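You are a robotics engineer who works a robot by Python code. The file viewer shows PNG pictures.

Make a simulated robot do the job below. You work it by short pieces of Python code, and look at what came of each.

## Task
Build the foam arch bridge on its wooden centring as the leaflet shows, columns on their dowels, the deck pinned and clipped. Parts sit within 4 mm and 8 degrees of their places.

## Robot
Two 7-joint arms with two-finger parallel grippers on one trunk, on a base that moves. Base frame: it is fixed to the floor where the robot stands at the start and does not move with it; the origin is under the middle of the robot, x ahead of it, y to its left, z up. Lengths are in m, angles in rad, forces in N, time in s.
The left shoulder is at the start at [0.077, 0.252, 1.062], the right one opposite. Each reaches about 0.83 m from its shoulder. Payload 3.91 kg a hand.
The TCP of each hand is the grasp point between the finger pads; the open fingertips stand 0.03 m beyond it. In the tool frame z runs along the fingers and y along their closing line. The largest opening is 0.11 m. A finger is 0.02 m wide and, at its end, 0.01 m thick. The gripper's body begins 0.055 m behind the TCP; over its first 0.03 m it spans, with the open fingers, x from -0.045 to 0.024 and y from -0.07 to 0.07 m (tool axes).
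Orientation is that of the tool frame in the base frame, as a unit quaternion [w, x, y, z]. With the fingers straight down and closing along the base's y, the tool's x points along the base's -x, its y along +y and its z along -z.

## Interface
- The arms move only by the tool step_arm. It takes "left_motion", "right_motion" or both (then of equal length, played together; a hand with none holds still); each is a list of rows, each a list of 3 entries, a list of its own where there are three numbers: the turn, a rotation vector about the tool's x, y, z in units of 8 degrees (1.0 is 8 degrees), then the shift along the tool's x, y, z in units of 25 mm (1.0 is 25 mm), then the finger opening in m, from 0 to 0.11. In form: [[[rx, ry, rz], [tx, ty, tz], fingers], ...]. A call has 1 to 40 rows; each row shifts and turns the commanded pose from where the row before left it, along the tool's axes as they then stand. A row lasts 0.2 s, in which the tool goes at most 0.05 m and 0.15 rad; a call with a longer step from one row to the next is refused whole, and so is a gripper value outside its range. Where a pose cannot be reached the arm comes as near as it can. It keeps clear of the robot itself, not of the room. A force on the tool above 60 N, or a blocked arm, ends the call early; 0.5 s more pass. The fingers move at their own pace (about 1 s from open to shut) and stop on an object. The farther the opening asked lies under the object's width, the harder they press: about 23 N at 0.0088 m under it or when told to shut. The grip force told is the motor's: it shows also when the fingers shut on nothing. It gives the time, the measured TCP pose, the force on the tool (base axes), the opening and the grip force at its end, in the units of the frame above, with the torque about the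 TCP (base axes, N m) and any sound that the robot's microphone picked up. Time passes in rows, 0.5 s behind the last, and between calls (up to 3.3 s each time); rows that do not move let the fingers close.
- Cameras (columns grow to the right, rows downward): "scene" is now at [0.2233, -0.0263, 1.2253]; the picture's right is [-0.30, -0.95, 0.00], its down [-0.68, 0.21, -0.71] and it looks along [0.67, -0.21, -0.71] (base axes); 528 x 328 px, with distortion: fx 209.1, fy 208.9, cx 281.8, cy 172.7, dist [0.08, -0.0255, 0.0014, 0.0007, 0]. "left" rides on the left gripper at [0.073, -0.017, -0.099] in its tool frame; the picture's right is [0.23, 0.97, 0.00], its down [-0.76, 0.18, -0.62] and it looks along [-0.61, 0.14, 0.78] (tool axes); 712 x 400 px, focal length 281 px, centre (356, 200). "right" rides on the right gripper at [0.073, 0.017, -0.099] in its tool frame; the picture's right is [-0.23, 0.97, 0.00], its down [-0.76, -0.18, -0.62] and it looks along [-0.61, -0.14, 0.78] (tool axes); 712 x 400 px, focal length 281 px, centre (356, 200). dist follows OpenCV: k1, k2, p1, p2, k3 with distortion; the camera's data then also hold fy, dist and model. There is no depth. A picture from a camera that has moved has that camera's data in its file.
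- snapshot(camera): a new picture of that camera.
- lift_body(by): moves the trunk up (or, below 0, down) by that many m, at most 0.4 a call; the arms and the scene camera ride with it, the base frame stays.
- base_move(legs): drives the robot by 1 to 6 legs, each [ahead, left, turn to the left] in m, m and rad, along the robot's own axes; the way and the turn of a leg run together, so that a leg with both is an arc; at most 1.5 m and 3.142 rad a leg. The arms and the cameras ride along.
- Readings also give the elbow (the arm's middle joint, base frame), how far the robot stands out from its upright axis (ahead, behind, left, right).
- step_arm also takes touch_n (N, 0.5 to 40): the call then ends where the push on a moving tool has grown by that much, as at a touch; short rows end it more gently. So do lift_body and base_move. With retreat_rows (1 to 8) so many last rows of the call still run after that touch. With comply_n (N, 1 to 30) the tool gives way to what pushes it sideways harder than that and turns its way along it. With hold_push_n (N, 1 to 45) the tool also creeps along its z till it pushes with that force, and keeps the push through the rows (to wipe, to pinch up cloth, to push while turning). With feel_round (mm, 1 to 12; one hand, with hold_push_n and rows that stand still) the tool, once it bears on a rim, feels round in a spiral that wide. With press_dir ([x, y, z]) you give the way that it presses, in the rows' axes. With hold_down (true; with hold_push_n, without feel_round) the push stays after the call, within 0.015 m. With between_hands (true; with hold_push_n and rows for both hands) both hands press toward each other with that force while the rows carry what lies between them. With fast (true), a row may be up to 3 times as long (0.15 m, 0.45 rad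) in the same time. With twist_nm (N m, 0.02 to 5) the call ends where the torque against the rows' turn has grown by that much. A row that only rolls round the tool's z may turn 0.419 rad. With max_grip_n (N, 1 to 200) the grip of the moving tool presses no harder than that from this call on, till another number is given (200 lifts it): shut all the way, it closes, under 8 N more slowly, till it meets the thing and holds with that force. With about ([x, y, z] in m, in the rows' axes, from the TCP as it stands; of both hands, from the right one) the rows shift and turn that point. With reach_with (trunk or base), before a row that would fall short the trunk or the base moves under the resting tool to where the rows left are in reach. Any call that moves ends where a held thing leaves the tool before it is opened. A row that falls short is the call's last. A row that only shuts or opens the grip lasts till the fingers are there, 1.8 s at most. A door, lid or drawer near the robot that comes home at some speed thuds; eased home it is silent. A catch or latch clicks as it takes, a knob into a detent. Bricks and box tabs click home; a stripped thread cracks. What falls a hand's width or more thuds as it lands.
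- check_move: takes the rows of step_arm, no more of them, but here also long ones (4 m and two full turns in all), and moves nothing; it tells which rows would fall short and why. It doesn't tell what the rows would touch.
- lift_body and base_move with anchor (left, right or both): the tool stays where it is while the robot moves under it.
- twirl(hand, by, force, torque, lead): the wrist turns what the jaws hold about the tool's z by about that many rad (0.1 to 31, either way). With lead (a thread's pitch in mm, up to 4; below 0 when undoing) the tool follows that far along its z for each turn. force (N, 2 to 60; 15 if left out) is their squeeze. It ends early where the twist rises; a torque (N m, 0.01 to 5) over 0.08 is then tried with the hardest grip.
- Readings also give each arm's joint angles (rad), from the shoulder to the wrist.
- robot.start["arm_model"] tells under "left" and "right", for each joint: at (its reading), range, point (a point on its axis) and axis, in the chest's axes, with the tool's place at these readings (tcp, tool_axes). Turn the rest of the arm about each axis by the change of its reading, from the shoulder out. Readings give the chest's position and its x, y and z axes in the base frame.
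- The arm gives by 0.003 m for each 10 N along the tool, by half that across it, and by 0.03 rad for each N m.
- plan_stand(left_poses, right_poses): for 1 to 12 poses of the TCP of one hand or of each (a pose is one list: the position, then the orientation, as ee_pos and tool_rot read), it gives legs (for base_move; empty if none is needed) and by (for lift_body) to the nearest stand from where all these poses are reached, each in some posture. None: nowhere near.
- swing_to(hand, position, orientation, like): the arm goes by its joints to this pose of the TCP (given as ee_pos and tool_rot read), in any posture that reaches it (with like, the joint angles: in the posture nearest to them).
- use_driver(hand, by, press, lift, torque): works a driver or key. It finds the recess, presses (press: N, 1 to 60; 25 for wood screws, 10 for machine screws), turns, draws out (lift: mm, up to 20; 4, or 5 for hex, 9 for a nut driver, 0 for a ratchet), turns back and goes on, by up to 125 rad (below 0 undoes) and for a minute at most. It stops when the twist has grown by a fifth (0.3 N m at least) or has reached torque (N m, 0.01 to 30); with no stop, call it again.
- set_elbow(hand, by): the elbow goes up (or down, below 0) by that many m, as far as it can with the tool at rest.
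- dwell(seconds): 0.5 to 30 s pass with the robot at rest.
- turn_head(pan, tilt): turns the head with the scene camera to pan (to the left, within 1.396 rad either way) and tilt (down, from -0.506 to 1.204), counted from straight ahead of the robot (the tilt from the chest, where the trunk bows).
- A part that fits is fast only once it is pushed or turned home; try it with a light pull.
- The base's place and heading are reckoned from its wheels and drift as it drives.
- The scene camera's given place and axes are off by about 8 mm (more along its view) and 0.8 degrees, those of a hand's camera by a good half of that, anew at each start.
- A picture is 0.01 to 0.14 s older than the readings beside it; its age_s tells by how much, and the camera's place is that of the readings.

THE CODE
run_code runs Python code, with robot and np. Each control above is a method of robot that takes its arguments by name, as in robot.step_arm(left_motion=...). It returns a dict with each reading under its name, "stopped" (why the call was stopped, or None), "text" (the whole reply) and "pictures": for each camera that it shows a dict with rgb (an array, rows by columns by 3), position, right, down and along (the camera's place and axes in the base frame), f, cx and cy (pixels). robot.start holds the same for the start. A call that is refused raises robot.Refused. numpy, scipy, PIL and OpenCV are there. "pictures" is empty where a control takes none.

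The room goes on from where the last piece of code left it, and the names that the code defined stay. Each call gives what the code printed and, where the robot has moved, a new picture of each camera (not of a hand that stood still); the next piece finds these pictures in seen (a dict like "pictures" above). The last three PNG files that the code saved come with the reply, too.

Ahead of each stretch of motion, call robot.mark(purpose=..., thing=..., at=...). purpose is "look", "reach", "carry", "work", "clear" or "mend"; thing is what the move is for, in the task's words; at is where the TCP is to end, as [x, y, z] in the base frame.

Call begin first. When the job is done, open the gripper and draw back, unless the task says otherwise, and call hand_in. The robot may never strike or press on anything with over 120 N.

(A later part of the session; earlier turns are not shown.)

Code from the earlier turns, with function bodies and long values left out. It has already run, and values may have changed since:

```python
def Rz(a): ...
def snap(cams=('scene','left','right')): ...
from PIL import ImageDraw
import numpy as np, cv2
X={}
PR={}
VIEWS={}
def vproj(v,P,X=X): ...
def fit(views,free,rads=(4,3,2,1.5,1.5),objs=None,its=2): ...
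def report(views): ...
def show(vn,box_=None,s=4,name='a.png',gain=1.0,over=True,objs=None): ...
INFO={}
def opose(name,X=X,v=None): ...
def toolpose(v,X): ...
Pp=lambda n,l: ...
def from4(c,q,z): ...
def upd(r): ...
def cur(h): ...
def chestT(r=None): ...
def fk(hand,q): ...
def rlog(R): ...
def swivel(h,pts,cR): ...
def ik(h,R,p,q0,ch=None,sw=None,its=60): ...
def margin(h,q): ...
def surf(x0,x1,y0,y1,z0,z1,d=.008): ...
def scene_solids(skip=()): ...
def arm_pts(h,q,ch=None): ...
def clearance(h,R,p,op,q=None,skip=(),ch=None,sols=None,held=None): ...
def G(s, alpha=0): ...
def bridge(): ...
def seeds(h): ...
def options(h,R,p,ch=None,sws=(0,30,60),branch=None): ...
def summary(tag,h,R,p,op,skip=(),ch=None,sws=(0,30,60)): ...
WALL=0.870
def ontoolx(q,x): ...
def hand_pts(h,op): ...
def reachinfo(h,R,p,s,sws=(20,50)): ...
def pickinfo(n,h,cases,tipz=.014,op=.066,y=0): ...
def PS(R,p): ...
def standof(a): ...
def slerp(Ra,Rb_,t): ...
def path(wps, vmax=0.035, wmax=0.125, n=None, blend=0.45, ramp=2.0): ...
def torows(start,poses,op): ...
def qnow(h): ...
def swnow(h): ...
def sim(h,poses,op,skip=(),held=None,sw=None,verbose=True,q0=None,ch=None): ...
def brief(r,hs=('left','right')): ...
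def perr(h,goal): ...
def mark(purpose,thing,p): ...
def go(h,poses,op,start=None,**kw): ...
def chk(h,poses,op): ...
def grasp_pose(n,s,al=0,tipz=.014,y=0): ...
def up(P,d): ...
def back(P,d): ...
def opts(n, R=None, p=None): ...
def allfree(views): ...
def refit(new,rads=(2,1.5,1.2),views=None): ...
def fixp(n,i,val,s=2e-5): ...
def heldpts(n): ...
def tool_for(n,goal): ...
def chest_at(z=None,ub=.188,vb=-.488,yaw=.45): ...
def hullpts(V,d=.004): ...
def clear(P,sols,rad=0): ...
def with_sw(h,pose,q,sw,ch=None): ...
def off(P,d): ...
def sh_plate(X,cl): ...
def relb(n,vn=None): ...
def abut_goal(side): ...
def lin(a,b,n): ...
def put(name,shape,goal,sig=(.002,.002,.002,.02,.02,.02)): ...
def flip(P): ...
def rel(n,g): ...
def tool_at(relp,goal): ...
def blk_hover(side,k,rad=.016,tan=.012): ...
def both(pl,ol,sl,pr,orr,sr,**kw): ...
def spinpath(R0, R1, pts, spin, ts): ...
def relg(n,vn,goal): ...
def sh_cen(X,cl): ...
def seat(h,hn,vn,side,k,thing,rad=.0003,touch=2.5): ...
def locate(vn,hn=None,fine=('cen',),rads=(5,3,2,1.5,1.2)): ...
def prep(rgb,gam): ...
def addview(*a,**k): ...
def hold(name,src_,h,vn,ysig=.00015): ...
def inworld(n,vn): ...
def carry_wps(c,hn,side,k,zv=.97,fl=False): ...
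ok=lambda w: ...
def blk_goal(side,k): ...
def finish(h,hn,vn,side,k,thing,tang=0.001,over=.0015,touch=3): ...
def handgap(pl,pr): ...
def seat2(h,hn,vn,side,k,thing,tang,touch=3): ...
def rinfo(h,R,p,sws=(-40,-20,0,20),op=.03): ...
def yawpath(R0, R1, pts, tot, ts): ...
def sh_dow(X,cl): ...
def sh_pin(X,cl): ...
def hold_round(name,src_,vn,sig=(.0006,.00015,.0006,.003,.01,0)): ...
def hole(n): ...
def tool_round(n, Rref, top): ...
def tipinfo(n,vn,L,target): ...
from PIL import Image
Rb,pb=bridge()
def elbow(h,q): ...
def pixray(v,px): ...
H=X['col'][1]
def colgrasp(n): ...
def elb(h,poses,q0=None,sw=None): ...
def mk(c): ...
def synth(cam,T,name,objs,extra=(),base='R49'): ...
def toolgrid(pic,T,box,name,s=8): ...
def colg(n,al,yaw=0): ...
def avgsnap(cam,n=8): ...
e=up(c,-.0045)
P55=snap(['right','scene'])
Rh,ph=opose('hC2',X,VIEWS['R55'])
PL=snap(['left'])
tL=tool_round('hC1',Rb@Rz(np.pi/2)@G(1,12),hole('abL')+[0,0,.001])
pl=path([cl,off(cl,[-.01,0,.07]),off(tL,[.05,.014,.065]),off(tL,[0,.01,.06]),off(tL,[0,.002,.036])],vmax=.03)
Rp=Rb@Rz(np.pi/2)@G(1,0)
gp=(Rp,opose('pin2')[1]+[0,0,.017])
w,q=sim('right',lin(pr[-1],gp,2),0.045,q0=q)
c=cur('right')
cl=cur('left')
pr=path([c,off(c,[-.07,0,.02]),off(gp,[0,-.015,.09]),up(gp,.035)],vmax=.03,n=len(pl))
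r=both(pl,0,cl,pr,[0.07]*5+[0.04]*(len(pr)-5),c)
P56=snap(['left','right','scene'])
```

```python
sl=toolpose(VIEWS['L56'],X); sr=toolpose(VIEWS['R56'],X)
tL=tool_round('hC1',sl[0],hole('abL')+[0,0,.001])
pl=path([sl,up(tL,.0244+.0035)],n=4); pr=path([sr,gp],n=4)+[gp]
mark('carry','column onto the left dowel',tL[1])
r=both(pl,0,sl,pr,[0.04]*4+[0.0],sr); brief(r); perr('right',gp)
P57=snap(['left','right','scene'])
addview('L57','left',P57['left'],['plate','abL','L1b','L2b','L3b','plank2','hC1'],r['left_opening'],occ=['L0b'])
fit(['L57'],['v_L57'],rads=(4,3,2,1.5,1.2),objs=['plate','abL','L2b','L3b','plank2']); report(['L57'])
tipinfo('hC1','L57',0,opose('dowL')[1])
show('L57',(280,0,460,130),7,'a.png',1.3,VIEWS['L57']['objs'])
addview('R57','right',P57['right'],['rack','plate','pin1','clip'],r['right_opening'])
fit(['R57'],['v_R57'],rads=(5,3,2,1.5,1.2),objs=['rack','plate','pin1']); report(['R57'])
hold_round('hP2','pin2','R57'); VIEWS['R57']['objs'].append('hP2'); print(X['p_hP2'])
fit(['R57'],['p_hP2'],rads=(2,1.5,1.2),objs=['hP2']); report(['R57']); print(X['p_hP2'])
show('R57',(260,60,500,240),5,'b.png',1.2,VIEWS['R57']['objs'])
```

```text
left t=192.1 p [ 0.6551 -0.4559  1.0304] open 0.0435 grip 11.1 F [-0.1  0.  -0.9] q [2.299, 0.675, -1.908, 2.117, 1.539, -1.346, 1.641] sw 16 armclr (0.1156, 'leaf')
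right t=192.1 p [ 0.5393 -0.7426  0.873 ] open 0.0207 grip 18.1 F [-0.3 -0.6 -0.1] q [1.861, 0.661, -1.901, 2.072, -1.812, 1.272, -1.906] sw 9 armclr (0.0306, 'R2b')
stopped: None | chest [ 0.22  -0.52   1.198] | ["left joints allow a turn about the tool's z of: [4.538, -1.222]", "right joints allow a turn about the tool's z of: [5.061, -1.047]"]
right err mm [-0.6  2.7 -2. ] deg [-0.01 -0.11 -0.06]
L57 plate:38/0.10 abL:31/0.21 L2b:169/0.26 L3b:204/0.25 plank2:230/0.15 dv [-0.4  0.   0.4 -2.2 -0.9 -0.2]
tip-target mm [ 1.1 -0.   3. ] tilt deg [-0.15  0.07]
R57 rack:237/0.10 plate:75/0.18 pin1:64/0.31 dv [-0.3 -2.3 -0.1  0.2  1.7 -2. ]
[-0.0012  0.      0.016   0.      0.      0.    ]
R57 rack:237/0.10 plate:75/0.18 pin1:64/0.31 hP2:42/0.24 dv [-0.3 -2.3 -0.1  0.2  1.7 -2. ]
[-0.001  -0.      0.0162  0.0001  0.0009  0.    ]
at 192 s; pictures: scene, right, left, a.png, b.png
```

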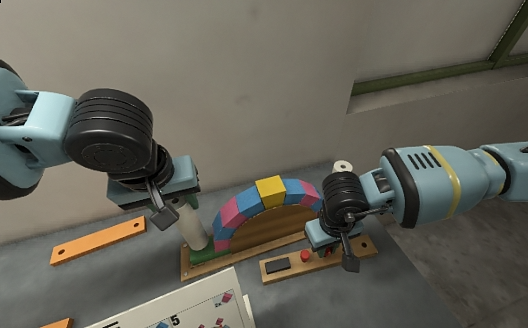

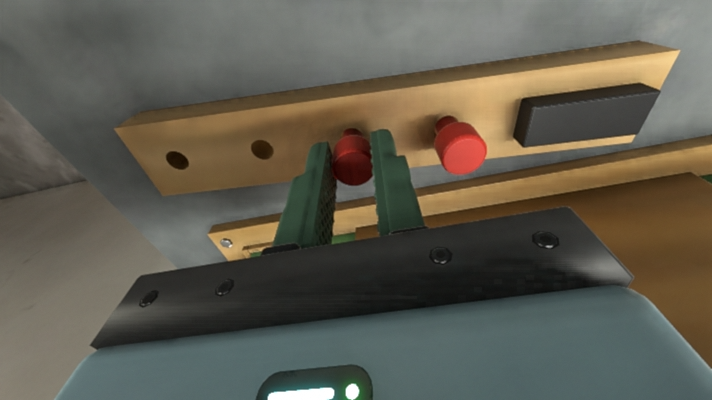

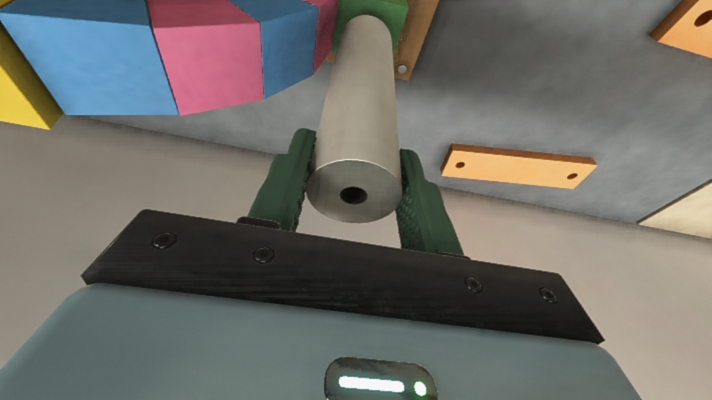

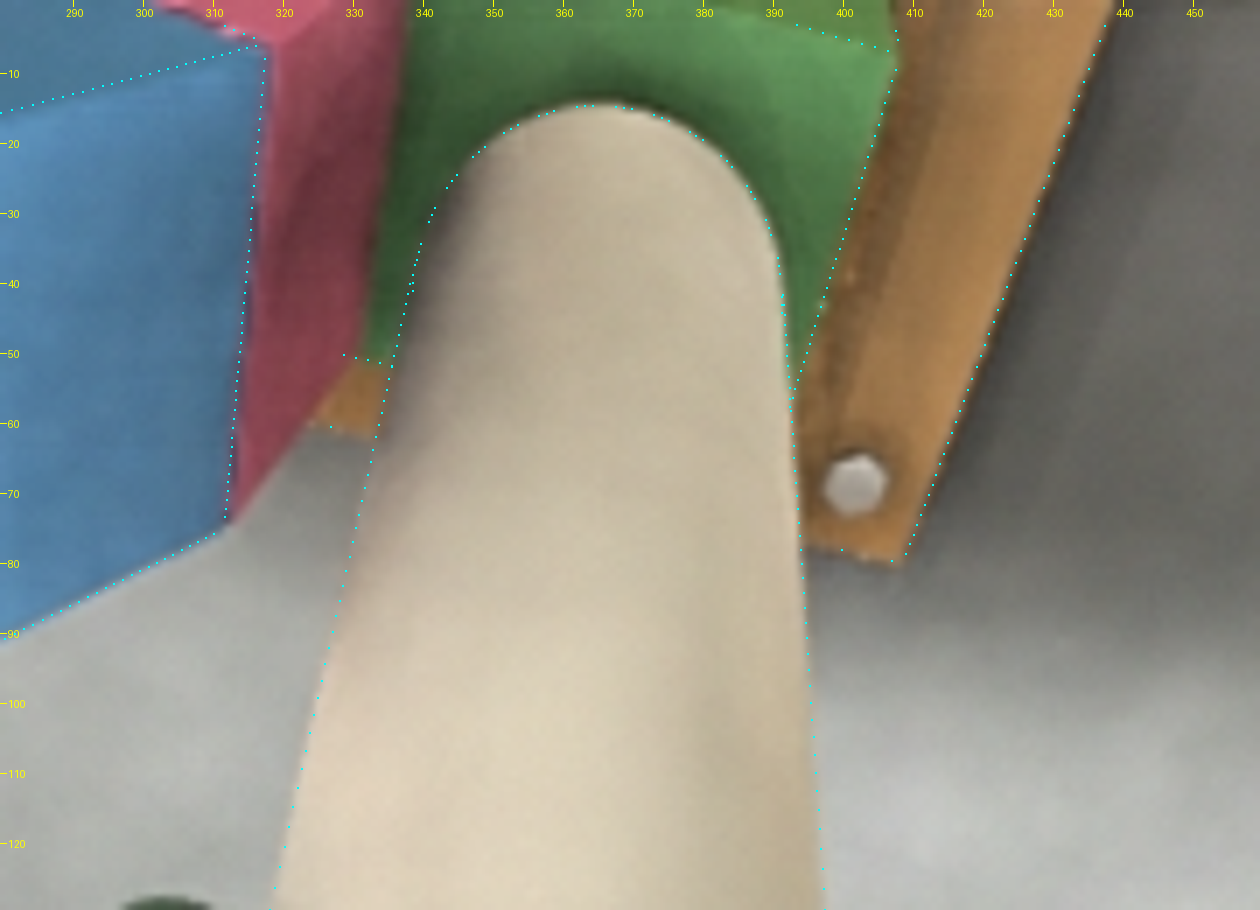

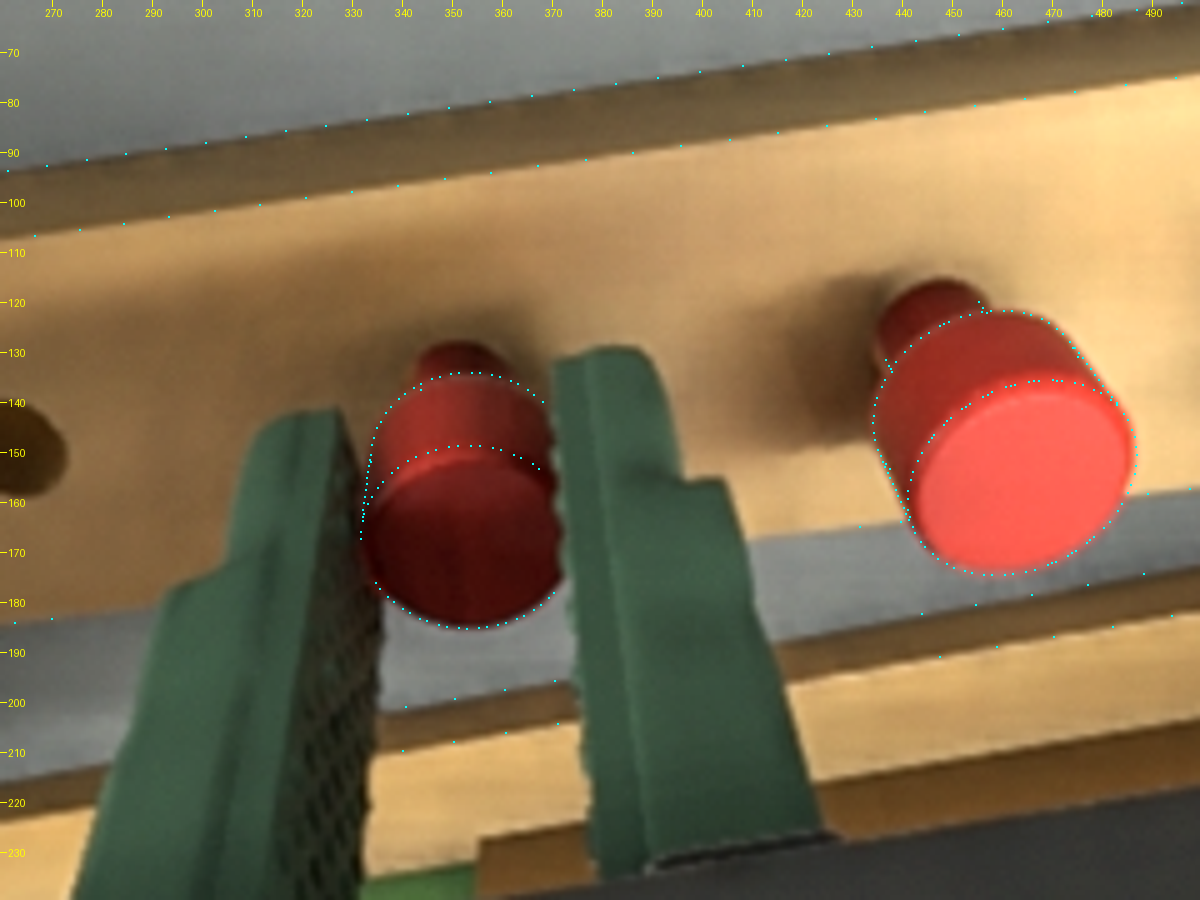

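```python
c=cur('left'); a=off(c,[-.0011,0,-.001]); b=off(c,[-.0011,0,-.007]); e=off(c,[-.0011,0,-.033])
mark('work','column onto the left dowel',off(c,[-.001,0,-.0274])[1])
r=go('left',[a]+lin(a,b,2)+lin(b,e,5),0,touch_n=9); brief(r,('left',)); print((cur('left')[1]-c[1])*1000)
P58=snap(['left','scene'])
addview('L58','left',P58['left'],['plate','abL','L1b','L2b','L3b','plank2','hC1'],r['left_opening'],occ=['L0b'])
fit(['L58'],['v_L58'],rads=(4,3,2,1.5,1.2),objs=['plate','abL','L2b','L3b','plank2']); report(['L58'])
fit(['L58'],['p_hC1'],rads=(2,1.5,1.2),objs=['hC1']); print(X['p_hC1'])
tipinfo('hC1','L58',0,hole('abL'))
show('L58',(260,0,460,240),5,'a.png',1.3,VIEWS['L58']['objs'])
```

```text
left t=194.6 p [ 0.6524 -0.4582  1.0032] open 0.0437 grip 11.4 F [-0.2 -0.3  1.8] q [2.241, 0.667, -1.932, 2.124, 1.461, -1.319, 1.676] sw 16 armclr (0.108, 'leaf')
stopped: stopped in row 8 (left hand): the force on the tool changed by as much as was asked; the commanded pose now lies on the row's line, as far along as the tool got | chest [ 0.22  -0.52   1.198] | ["left joints allow a turn about the tool's z of: [4.538, -1.222]", "stopped in row 8 (left hand): the force on the tool changed by as much as was asked; the commanded pose now lies on the row's line, as far along as the tool got"]
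[ -2.6255  -2.2884 -27.2   ]
L58 plate:46/0.11 abL:57/0.33 L2b:216/0.40 L3b:204/0.25 plank2:228/0.12 dv [-0.9 -0.   0.3 -0.2 -2.9  0.3]
[ 0.0336  0.0005  0.1573 -0.0029  0.0091  0.    ]
tip-target mm [ 0.6 -0.4  0.5] tilt deg [-0.26  0.02]
at 195 s; pictures: scene, left, a.png
```

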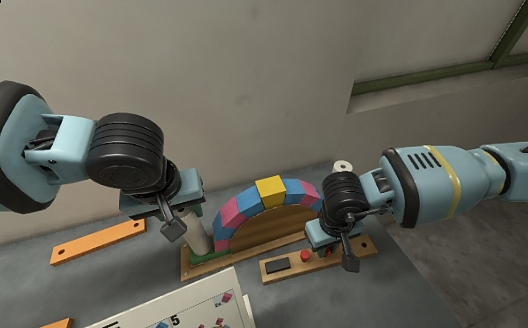

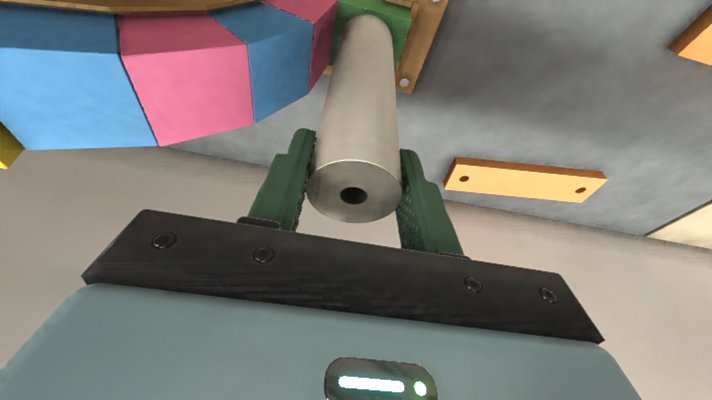

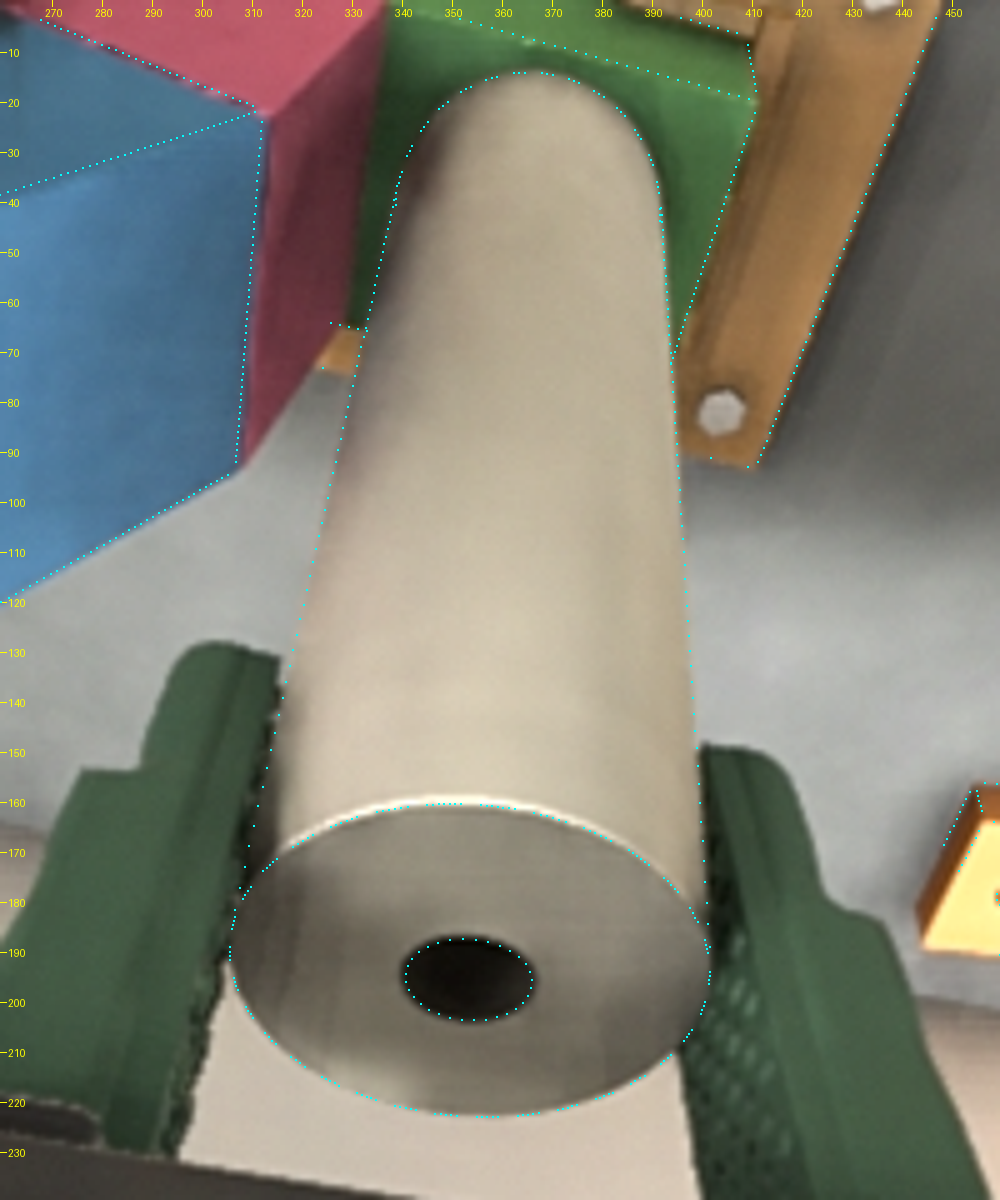

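```python
Rh,ph=opose('hC1',X,VIEWS['L58']); put('colL','col',(np.eye(3),ph),sig=(.001,.001,.0015,.006,.006,0)); INFO['dowL']['gone']=True
print('WALL',WALL)
for vn,pxs in (('L51',[(50,23),(150,46),(290,80),(420,110),(600,151),(700,174)]),('L56',[(100,121),(280,151),(500,189),(600,213)]),('R50',[(170,233),(280,204),(450,146),(620,75),(700,47)])):
    v=VIEWS[vn]; out=[]
    g=cv2.GaussianBlur(v['pic']['rgb'].astype(float),(0,0),1.0); d=g[:,:,0]-g[:,:,2]
    for x,y in pxs:
        s=np.gradient(d[y-12:y+13,x-3:x+4].mean(1)); yy=y-12+np.argmax(s)
        o,dd=pixray(v,np.array([x,yy],float)); out.append(np.round((o+dd*(X['zt'][0]-o[2])/dd[2])[:2],4))
    print(vn,out)
print(opose('plank1'),opose('plank2'))
def plank_goal(side):
    return Rb,np.array([pb[0],pb[1]+side*.1025,1.0048])
for n,side in (('plank2',1),('plank1',-1)):
  for al in (0,10,-10):
    g=grasp_pose(n,1,al,.003,.035); rp=rel(n,g); t=tool_at(rp,plank_goal(side))
    print(n,al,np.round(g[0][:,0],2),np.round(g[1],3),np.round(t[1],3))
    for P_ in (g,t):
        for sw in (0,20):
            q=qnow('left')
            for pp_ in lin(cur('left'),P_,6): q,e=ik('left',*pp_,q,None,np.radians(sw))
            print('     sw',sw,'e %.4f'%e,np.round(q,2),'margin %.2f'%margin('left',q).min(),{k:(int(a*1000),b) for k,(a,b) in clearance('left',*P_,0.068,q,skip=(n,)).items()})
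```

```text
WALL 0.87
L51 [array([ 0.8669, -0.7579]), array([ 0.8672, -0.6688]), array([ 0.8674, -0.529 ]), array([ 0.868 , -0.3806]), array([ 0.8683, -0.1382]), array([0.8687, 0.0202])]
L56 [array([ 0.8459, -0.7865]), array([ 0.8721, -0.5411]), array([ 0.8684, -0.1669]), array([0.8685, 0.0317])]
R50 [array([ 0.8669, -0.9103]), array([ 0.8779, -0.7369]), array([ 0.8696, -0.5219]), array([ 0.8668, -0.3688]), array([ 0.8679, -0.3099])]
(array([[ 1.    ,  0.0071,  0.    ],
       [-0.0071,  1.    ,  0.    ],
       [ 0.    ,  0.    ,  1.    ]]), array([ 0.5857, -0.0807,  0.7992])) (array([[ 0.992 , -0.1264,  0.    ],
       [ 0.1264,  0.992 ,  0.    ],
       [ 0.    ,  0.    ,  1.    ]]), array([ 0.7929, -0.2012,  0.7992]))
plank2 0 [-0.13  0.99  0.  ] [ 0.789 -0.166  0.832] [ 0.654 -0.505  1.038]
     sw 0 e 0.0001 [ 1.4   1.06 -1.3   1.36  1.36 -1.33 -0.93] margin 0.68 {'fing': (3, 'table'), 'body': (16, 'wall'), 'cam': (84, 'wall'), 'arm': (3, 'leaf')}
     sw 20 e 0.0000 [ 1.82  1.05 -1.94  1.36  1.61 -1.1  -0.91] margin 0.62 {'fing': (3, 'table'), 'body': (16, 'wall'), 'cam': (84, 'wall'), 'arm': (21, 'wall')}
     sw 0 e 0.0000 [ 2.    0.55 -1.54  1.88  1.64 -1.62 -0.02] margin 0.39 {'fing': (27, 'colL'), 'body': (87, 'colL'), 'cam': (121, 'colL'), 'arm': (80, 'leaf')}
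     sw 20 e 0.0000 [ 2.31  0.51 -1.92  1.88  1.84 -1.33 -0.07] margin 0.64 {'fing': (27, 'colL'), 'body': (87, 'colL'), 'cam': (121, 'colL'), 'arm': (118, 'leaf')}
plank2 10 [-0.12  0.98 -0.17] [ 0.788 -0.161  0.832] [ 0.654 -0.499  1.037]
     sw 0 e 0.0000 [ 1.33  1.11 -1.21  1.33  1.52 -1.23 -1.07] margin 0.77 {'fing': (1, 'table'), 'body': (18, 'wall'), 'cam': (86, 'wall'), 'arm': (6, 'leaf')}
     sw 20 e 0.0000 [ 1.79  1.11 -1.91  1.33  1.8  -1.01 -1.09] margin 0.65 {'fing': (1, 'table'), 'body': (18, 'wall'), 'cam': (86, 'wall'), 'arm': (26, 'wall')}
     sw 0 e 0.0000 [ 2.    0.67 -1.54  1.96  1.65 -1.44 -0.06] margin 0.56 {'fing': (24, 'colL'), 'body': (82, 'colL'), 'cam': (103, 'colL'), 'arm': (79, 'leaf')}
     sw 20 e 0.0000 [ 2.34  0.62 -1.96  1.96  1.85 -1.14 -0.11] margin 0.56 {'fing': (24, 'colL'), 'body': (82, 'colL'), 'cam': (103, 'colL'), 'arm': (119, 'leaf')}
plank2 -10 [-0.12  0.98  0.17] [ 0.789 -0.172  0.832] [ 0.654 -0.51   1.037]
     sw 0 e 0.0000 [ 1.45  1.   -1.36  1.37  1.22 -1.44 -0.82] margin 0.57 {'fing': (1, 'table'), 'body': (13, 'wall'), 'cam': (80, 'wall'), 'arm': (1, 'leaf')}
     sw 20 e 0.0001 [ 1.83  0.98 -1.96  1.37  1.47 -1.22 -0.77] margin 0.61 {'fing': (1, 'table'), 'body': (13, 'wall'), 'cam': (80, 'wall'), 'arm': (16, 'wall')}
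     sw 0 e 0.0000 [ 1.99  0.44 -1.54  1.79  1.63 -1.79  0.  ] margin 0.22 {'fing': (27, 'colL'), 'body': (80, 'keyb'), 'cam': (128, 'colL'), 'arm': (79, 'leaf')}
     sw 20 e 0.0000 [ 2.27  0.4  -1.89  1.79  1.84 -1.51 -0.04] margin 0.50 {'fing': (27, 'colL'), 'body': (80, 'keyb'), 'cam': (128, 'colL'), 'arm': (113, 'R3b')}
plank1 0 [0.01 1.   0.  ] [ 0.586 -0.046  0.832] [ 0.654 -0.71   1.038]
     sw 0 e 0.0001 [-0.48  1.19  0.53  1.95  1.2  -1.35 -1.18] margin 0.57 {'fing': (3, 'table'), 'body': (52, 'foot'), 'cam': (102, 'device'), 'arm': (40, 'device')}
     sw 20 e 0.0000 [ 1.93  1.74 -2.11  1.95  1.35 -1.07 -1.09] margin 0.45 {'fing': (3, 'table'), 'body': (52, 'foot'), 'cam': (102, 'device'), 'arm': (47, 'leaf')}
     sw 0 e 0.0001 [ 1.99 -0.08 -1.53  1.2   1.61 -1.62 -0.07] margin 0.32 {'fing': (22, 'R2b'), 'body': (79, 'R2b'), 'cam': (105, 'R3b'), 'arm': (80, 'leaf')}
     sw 20 e 0.0000 [ 2.18 -0.1  -1.81  1.19  1.89 -1.42 -0.11] margin 0.30 {'fing': (22, 'R2b'), 'body': (79, 'R2b'), 'cam': (105, 'R3b'), 'arm': (107, 'leaf')}
plank1 10 [ 0.01  0.98 -0.17] [ 0.586 -0.041  0.832] [ 0.654 -0.704  1.037]
     sw 0 e 0.0001 [ 2.63  1.97 -2.55  1.85  1.41 -1.3  -1.36] margin 0.01 {'fing': (1, 'table'), 'body': (63, 'foot'), 'cam': (88, 'device'), 'arm': (37, 'device')}
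     sw 20 e 0.0000 [ 1.99  1.77 -2.16  1.85  1.59 -1.02 -1.34] margin 0.41 {'fing': (1, 'table'), 'body': (63, 'foot'), 'cam': (88, 'device'), 'arm': (51, 'device')}
     sw 0 e 0.0001 [ 1.98  0.05 -1.53  1.37  1.62 -1.44 -0.03] margin 0.45 {'fing': (21, 'keyb'), 'body': (72, 'L3b'), 'cam': (89, 'R3b'), 'arm': (78, 'leaf')}
     sw 20 e 0.0002 [ 2.19  0.03 -1.82  1.37  1.89 -1.22 -0.07] margin 0.43 {'fing': (21, 'keyb'), 'body': (72, 'L3b'), 'cam': (89, 'R3b'), 'arm': (107, 'R2b')}
plank1 -10 [0.01 0.98 0.17] [ 0.586 -0.051  0.832] [ 0.654 -0.715  1.037]
     sw 0 e 0.0000 [-0.38  1.22  0.39  2.02  1.01 -1.44 -1.03] margin 0.49 {'fing': (1, 'table'), 'body': (44, 'foot'), 'cam': (117, 'device'), 'arm': (17, 'leaf')}
     sw 20 e 0.0000 [ 1.94  1.68 -2.15  2.02  1.14 -1.17 -0.88] margin 0.42 {'fing': (1, 'table'), 'body': (44, 'foot'), 'cam': (117, 'device'), 'arm': (24, 'leaf')}
     sw 0 e 0.0000 [ 1.98 -0.22 -1.53  0.98  1.57 -1.79 -0.15] margin 0.18 {'fing': (21, 'R2b'), 'body': (77, 'colR'), 'cam': (107, 'L3b'), 'arm': (79, 'leaf')}
     sw 20 e 0.0000 [ 2.15 -0.24 -1.81  0.98  1.87 -1.62 -0.17] margin 0.16 {'fing': (21, 'R2b'), 'body': (77, 'colR'), 'cam': (107, 'L3b'), 'arm': (104, 'leaf')}
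at 195 s; pictures: none, as the robot has not moved
```

```python
WALL=0.868
def armclr2(h,q,so=None,only=None):
    Jl=elbow(h,q); so=so or scene_solids(); out={}
    seg=lambda a,b,t0=0,t1=1:np.array([a+(b-a)*t for t in np.linspace(t0,t1,14)])
    L=np.linalg.norm(Jl[4]-Jl[5])
    for nm,P,rad in (('upper',seg(Jl[1],Jl[3]),.068),('elbow',Jl[3][None],.085),('fore',seg(Jl[3],Jl[5],0,.5),.055),('cuff',seg(Jl[5],Jl[4],.085/L,.14/L),.067),('wrist',Jl[5][None],.06)):
        out[nm]=clear(P,so,rad)
    return out
def sim2(h,poses,q0=None,sw=None):
    q=qnow(h) if q0 is None else q0; so=scene_solids(); W={}; mm=9
    for i,P_ in enumerate(poses):
        q,e=ik(h,*P_,q,None,None if sw is None else np.radians(sw)); mm=min(mm,margin(h,q).min())
        for k,(d,nm) in armclr2(h,q,so).items():
            if k not in W or d<W[k][0]: W[k]=(d,nm,i)
    print('   arm2',' '.join('%s %d %s@%d'%(k,a*1000,b,i) for k,(a,b,i) in W.items()),'sw %d'%np.degrees(swivel(h,fk(h,q)[2],chestT()[0])),'margin %.2f'%mm,np.round(q,2),'elbow',np.round(elbow(h,q)[3],3)); return W,q
cl=cur('left')
for n,al in (('plank2',10),('plank1',8)):
    g=grasp_pose(n,1,al,.0045,.035)
    pl=path([cl,off(cl,[.01,0,.06]),(slerp(cl[0],g[0],.6),np.array([(g[1][0]+.7)/2,-.30,1.07])),up(g,.12),up(g,.04),g],wmax=.14)
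    print(n,len(pl))
    for sw in (None,10,20,30,40): 
        print(sw,end=''); sim2('left',pl,sw=sw)
    sim('left',pl,0.068,skip=(n,))
```

```text
plank2 18
None   arm2 upper 42 leaf@17 elbow 55 leaf@17 fore 82 leaf@17 cuff 85 wall@17 wrist 24 wall@14 sw 22 margin 0.39 [ 1.84  1.1  -1.98  1.33  1.82 -0.99 -1.09] elbow [ 0.525 -0.039  1.163]
10   arm2 upper 19 leaf@17 elbow 31 leaf@17 fore 60 leaf@17 cuff 89 wall@17 wrist 24 wall@14 sw 10 margin 0.39 [ 1.56  1.13 -1.56  1.33  1.65 -1.12 -1.07] elbow [ 0.511 -0.033  1.13 ]
20   arm2 upper 38 leaf@17 elbow 51 leaf@17 fore 78 leaf@17 cuff 85 wall@17 wrist 24 wall@16 sw 20 margin 0.20 [ 1.8   1.11 -1.92  1.33  1.8  -1.01 -1.09] elbow [ 0.523 -0.037  1.158]
30   arm2 upper 56 leaf@17 elbow 70 leaf@17 fore 97 leaf@17 cuff 82 wall@17 wrist 24 wall@16 sw 30 margin 0.00 [ 1.99  1.06 -2.23  1.33  1.95 -0.91 -1.13] elbow [ 0.535 -0.047  1.184]
40   arm2 upper 72 leaf@17 elbow 90 leaf@17 fore 114 leaf@17 cuff 78 wall@17 wrist 23 wall@14 sw 40 margin 0.00 [ 2.13  0.99 -2.49  1.33  2.13 -0.81 -1.19] elbow [ 0.547 -0.062  1.207]
left 18 rows sw None fing 2 table@17 body 16 wall@14 cam 54 leaf@0 arm 24 wall@14 | ikerr 0.0001 end q [ 1.84  1.1  -1.98  1.33  1.82 -0.99 -1.09] swivel 22 minmargin j4 0.39
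plank1 21
None   arm2 upper 67 device@16 elbow 50 device@16 fore 57 device@20 cuff 32 device@20 wrist 91 leaf@18 sw 14 margin 0.24 [ 2.22  1.81 -2.32  1.87  1.5  -1.1  -1.29] elbow [0.316 0.053 1.155]
10   arm2 upper 57 device@20 elbow 40 device@20 fore 53 device@20 cuff 29 device@20 wrist 91 leaf@18 sw 10 margin 0.00 [ 2.39  1.86 -2.43  1.87  1.45 -1.17 -1.3 ] elbow [0.308 0.051 1.137]
20   arm2 upper 89 device@20 elbow 72 device@20 fore 62 device@20 cuff 37 device@20 wrist 91 leaf@18 sw 20 margin 0.00 [ 1.96  1.77 -2.12  1.87  1.55 -1.02 -1.29] elbow [0.327 0.053 1.175]
30   arm2 upper 115 leaf@10 elbow 105 device@20 fore 74 device@20 cuff 49 device@20 wrist 91 leaf@18 sw 30 margin 0.00 [ 1.21  1.73 -1.5   1.87  1.65 -0.88 -1.29] elbow [0.35  0.05  1.209]
40   arm2 upper 106 leaf@11 elbow 97 device@11 fore 88 device@20 cuff 62 device@20 wrist 91 leaf@18 sw 40 margin 0.00 [ 0.53  1.78 -0.94  1.87  1.76 -0.74 -1.32] elbow [0.376 0.042 1.24 ]
left 21 rows sw None fing 3 table@20 body 55 colL@0 cam 54 leaf@0 arm 52 device@20 | ikerr 0.0001 end q [ 2.22  1.81 -2.32  1.87  1.5  -1.1  -1.29] swivel 14 minmargin j3 0.24
at 195 s; pictures: none, as the robot has not moved
```

```python
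gP=grasp_pose('plank2',1,10,.0045,.035)
def mkl(cl): return path([cl,off(cl,[.01,0,.06]),(slerp(cl[0],gP[0],.6),np.array([.74,-.30,1.07])),off(gP,[-.012,0,.13]),off(gP,[-.004,0,.045])],wmax=.14)
pl=mkl(cur('left')); c=cur('right')
park=(Rp,np.array([.645,-.92,1.10]))
pr=path([c,up(c,.07),(Rp,np.array([.56,-.86,1.05])),park],n=len(pl))
w,q=sim('right',pr[4:],.021,held=heldpts('hP2')); sim2('right',pr)
w,q=sim('left',pl,0.07); sim2('left',pl); print(chk('left',pl,.07),chk('right',pr,0))
mark('clear','left column',up(cur('left'),.06)[1])
r=go('left',[cur('left')],0.07)
cl=cur('left'); pl=mkl(cl); c=cur('right'); pr=path([c,up(c,.07),(Rp,np.array([.56,-.86,1.05])),park],n=len(pl))
mark('reach','deck plank',gP[1])
r=both(pl,0.07,cl,pr,0,c); brief(r); perr('left',pl[-1]); perr('right',pr[-1])
print(armclr2('left',qnow('left')))
P59=snap(['left','right','scene'])
Image.fromarray(P59['scene']['rgb']).resize((1584,984),Image.LANCZOS).save('s.png')
Image.fromarray(P59['right']['rgb']).resize((1424,800),Image.LANCZOS).save('r.png')
```

```text
right 13 rows sw None fing 40 colR@8 body 39 R2b@1 cam 119 keyb@5 held 49 colR@9 arm 82 R1b@0 | ikerr 0.0002 end q [ 2.23  0.84 -1.7   1.57 -1.38  1.66 -2.63] swivel 4 minmargin j6 0.35
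   arm2 upper 177 R0b@0 elbow 178 R0b@0 fore 107 colR@0 cuff 53 colR@0 wrist 31 R2b@0 sw 3 margin 0.35 [ 2.22  0.84 -1.7   1.57 -1.38  1.66 -2.63] elbow [ 0.364 -1.044  1.257]
left 17 rows sw None fing 12 colL@0 body 20 wall@16 cam 54 leaf@0 arm 28 wall@16 | ikerr 0.0001 end q [ 1.94  1.16 -1.98  1.42  1.8  -1.09 -1.04] swivel 18 minmargin j4 0.39
   arm2 upper 57 leaf@16 elbow 71 leaf@16 fore 96 leaf@16 cuff 91 wall@16 wrist 28 wall@16 sw 18 margin 0.39 [ 1.94  1.16 -1.98  1.42  1.8  -1.09 -1.04] elbow [ 0.512 -0.026  1.181]
every row is in reach every row is in reach
left t=199.0 p [ 0.7864 -0.1582  0.8797] open 0.0696 grip 0.1 F [ 0.5 -0.1  0.2] q [1.892, 1.155, -1.923, 1.4, 1.787, -1.1, -1.052] sw 17 armclr (0.0265, 'wall')
right t=199.0 p [ 0.6429 -0.9225  1.1016] open 0.0207 grip 18.1 F [ 0.3 -0.1  0. ] q [2.211, 0.84, -1.7, 1.571, -1.382, 1.655, -2.637] sw 3 armclr (0.1653, 'wall')
stopped: None | chest [ 0.218 -0.52   1.201] | ["left joints allow a turn about the tool's z of: [1.92, -4.189]", "right joints allow a turn about the tool's z of: [5.76, -0.349]"]
left err mm [2.5 3.1 1.5] deg [-0.01  0.04  0.21]
right err mm [-2.1 -2.5  1.6] deg [-0.02 -0.23 -0.06]
{'upper': (0.0567, 'leaf'), 'elbow': (0.069, 'leaf'), 'fore': (0.0946, 'leaf'), 'cuff': (0.0903, 'wall'), 'wrist': (0.0265, 'wall')}
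at 199 s; pictures: scene, right, left, s.png, r.png
```

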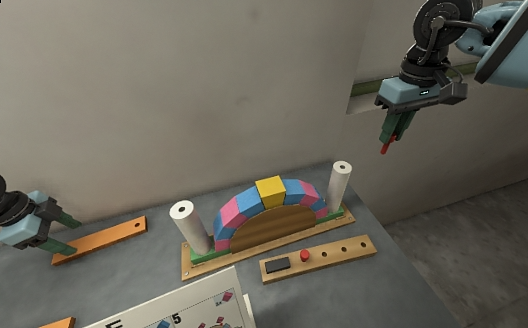

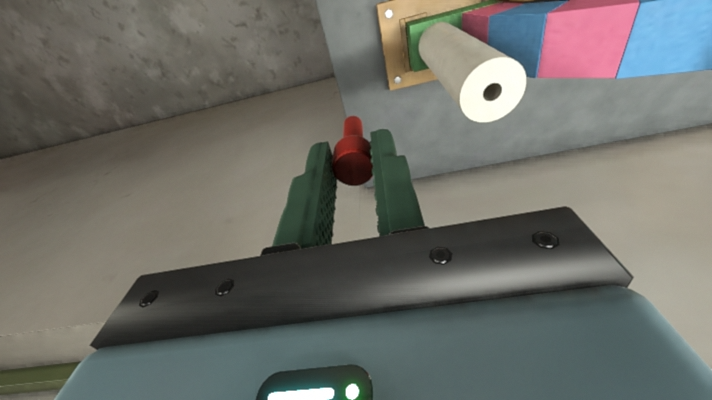

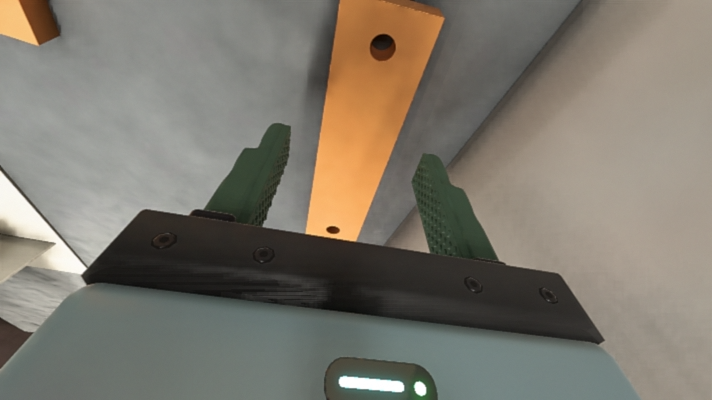

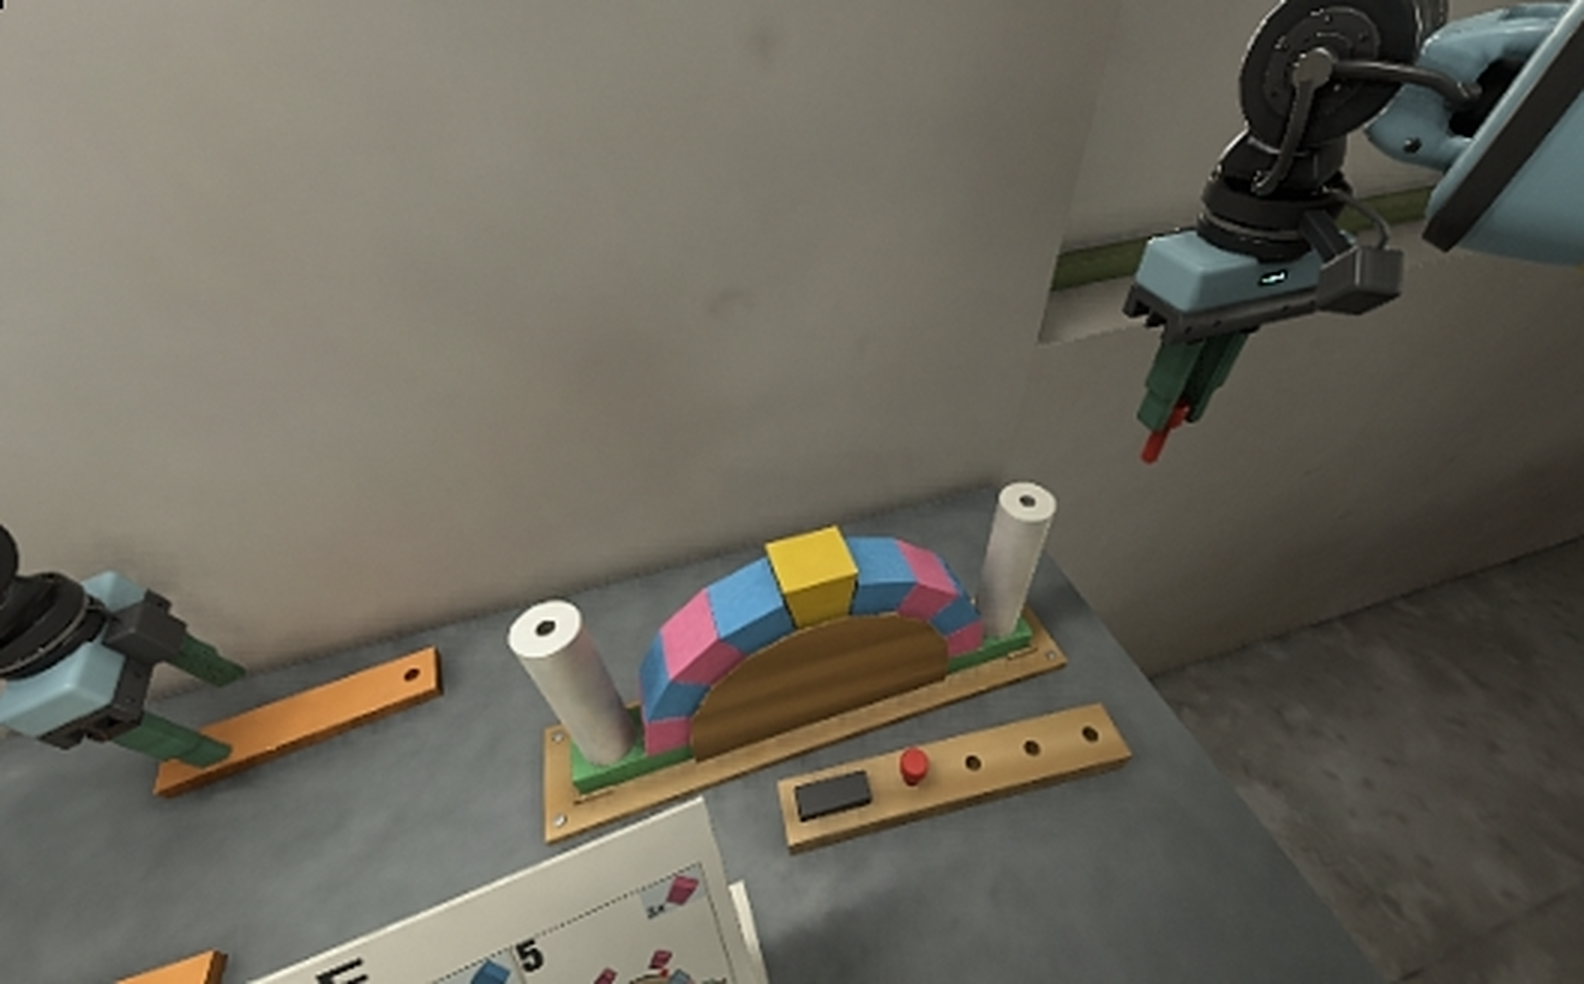

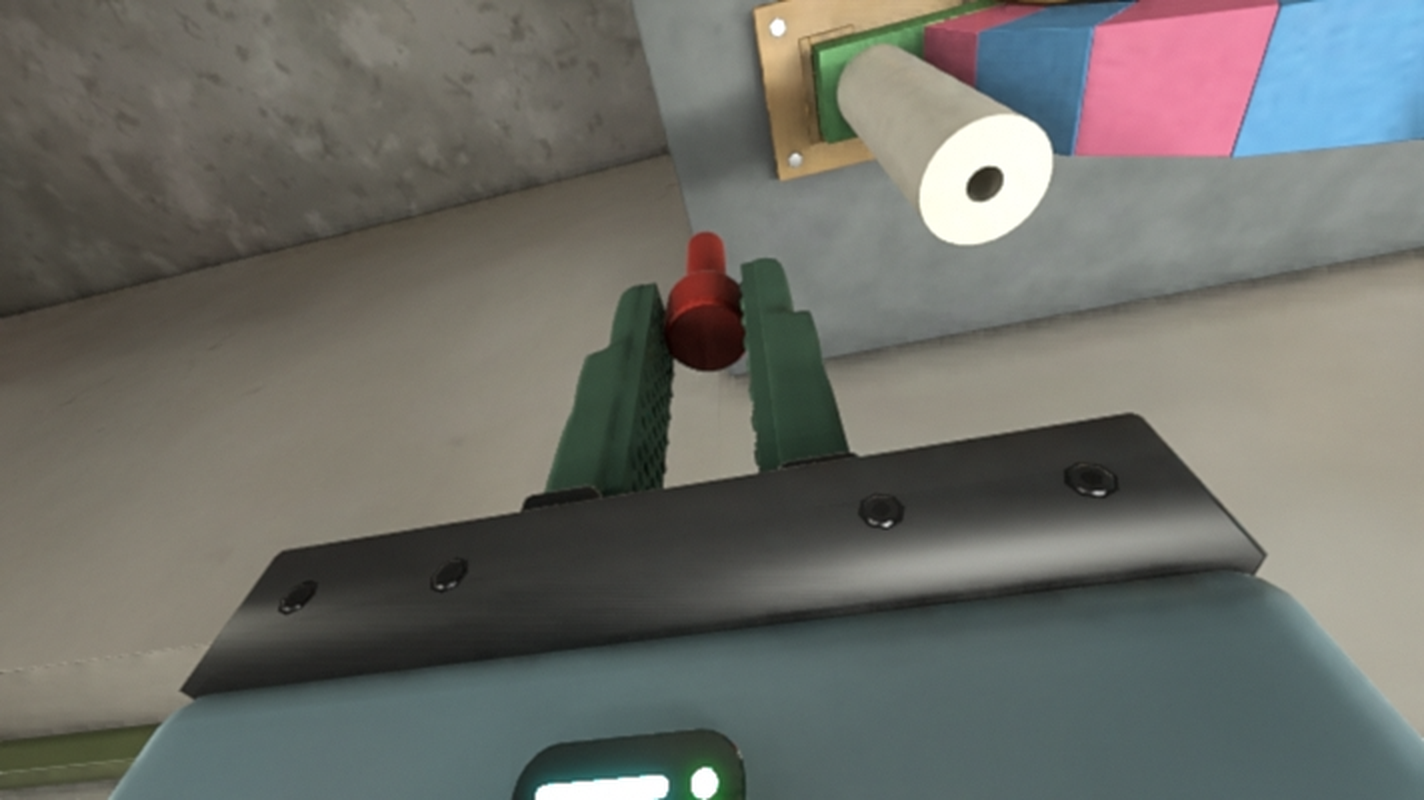

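```python
SA=avgsnap('scene',6)
arch=['L0b','L1b','L2b','L3b','keyb','R3b','R2b','R1b','R0b']
addview('S59','scene',SA,['plate','rack','abL','abR','colL','colR','plank2']+arch,None,occ=['cen'])
fit(['S59'],['v_S59'],rads=(3,2,1.5,1.2),objs=['plate','rack','keyb','abL','abR','L2b','L3b','R2b','R3b','plank2'])
addview('R59','right',P59['right'],['plate','abR','colR','R0b','R1b','R2b','R3b','hP2'],0.0207)
fit(['R59'],['v_R59'],rads=(4,3,2,1.5,1.2),objs=['plate','abR','R2b','R3b'])
for n in ('colL','colR'): PR['p_'+n][1][:3]=[.002,.002,.003]
fit(['S59','R59'],['v_R59','v_S59','p_colL','p_colR'],rads=(2,1.5,1.2),objs=['plate','rack','keyb','abL','abR','L2b','L3b','R2b','R3b','plank2','colL','colR']); report(['S59','R59'])
for n in ('colL','colR'):
    R,p=opose(n); print(n,'bottom',p,'top',p+R@[0,0,H],'rel',np.round(1000*Rb.T@(p+R@[0,0,H]-pb),1))
show('R59',(330,0,712,200),4,'a.png',1.0,VIEWS['R59']['objs'])
show('S59',(160,150,370,290),7,'b.png',1.1,VIEWS['S59']['objs'])
# pin length from the head camera
Rt,pt=toolpose(VIEWS['R59'],X); Rh,ph=opose('hP2',X,VIEWS['R59'])
im=Image.fromarray(SA['rgb']).crop((370,120,410,165)).resize((800,900),Image.BICUBIC); d=ImageDraw.Draw(im)
th=np.linspace(0,6.28,40)
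for L,col in ((.05,'cyan'),(.055,'yellow'),(.06,'white')):
    o=vproj(VIEWS['S59'],ph+np.c_[.006*np.cos(th),.006*np.sin(th),-L+0*th],X); o=o[0] if isinstance(o,tuple) else o
    for a,b in o: a,b=(a+.5-370)*20,(b+.5-120)*20; d.ellipse((a-1,b-1,a+1,b+1),fill=col)
im.save('c.png')
```

```text
S59 plate:149/0.16 rack:164/0.12 keyb:50/0.24 abL:43/0.24 abR:28/0.16 L2b:39/0.17 L3b:49/0.19 R2b:27/0.19 R3b:29/0.15 plank2:154/0.14 colL:93/0.11 colR:84/0.15 dv [-0.3 -0.4 -0.4  1.1 -0.6 -0.9]
R59 plate:80/0.25 abR:104/0.23 R2b:95/0.16 R3b:70/0.12 colR:172/0.13 dv [ 0.3 -0.9  0.4  2.1 -0.9  0.5]
colL bottom [ 0.6555 -0.4575  0.8411] top [ 0.6554 -0.4575  1.0055] rel [  1.2 184.6 206.3]
colR bottom [ 0.6547 -0.8267  0.8426] top [ 0.6547 -0.8263  1.007 ] rel [   0.1 -184.2  207.8]
at 199 s; pictures: a.png, b.png, c.png
```

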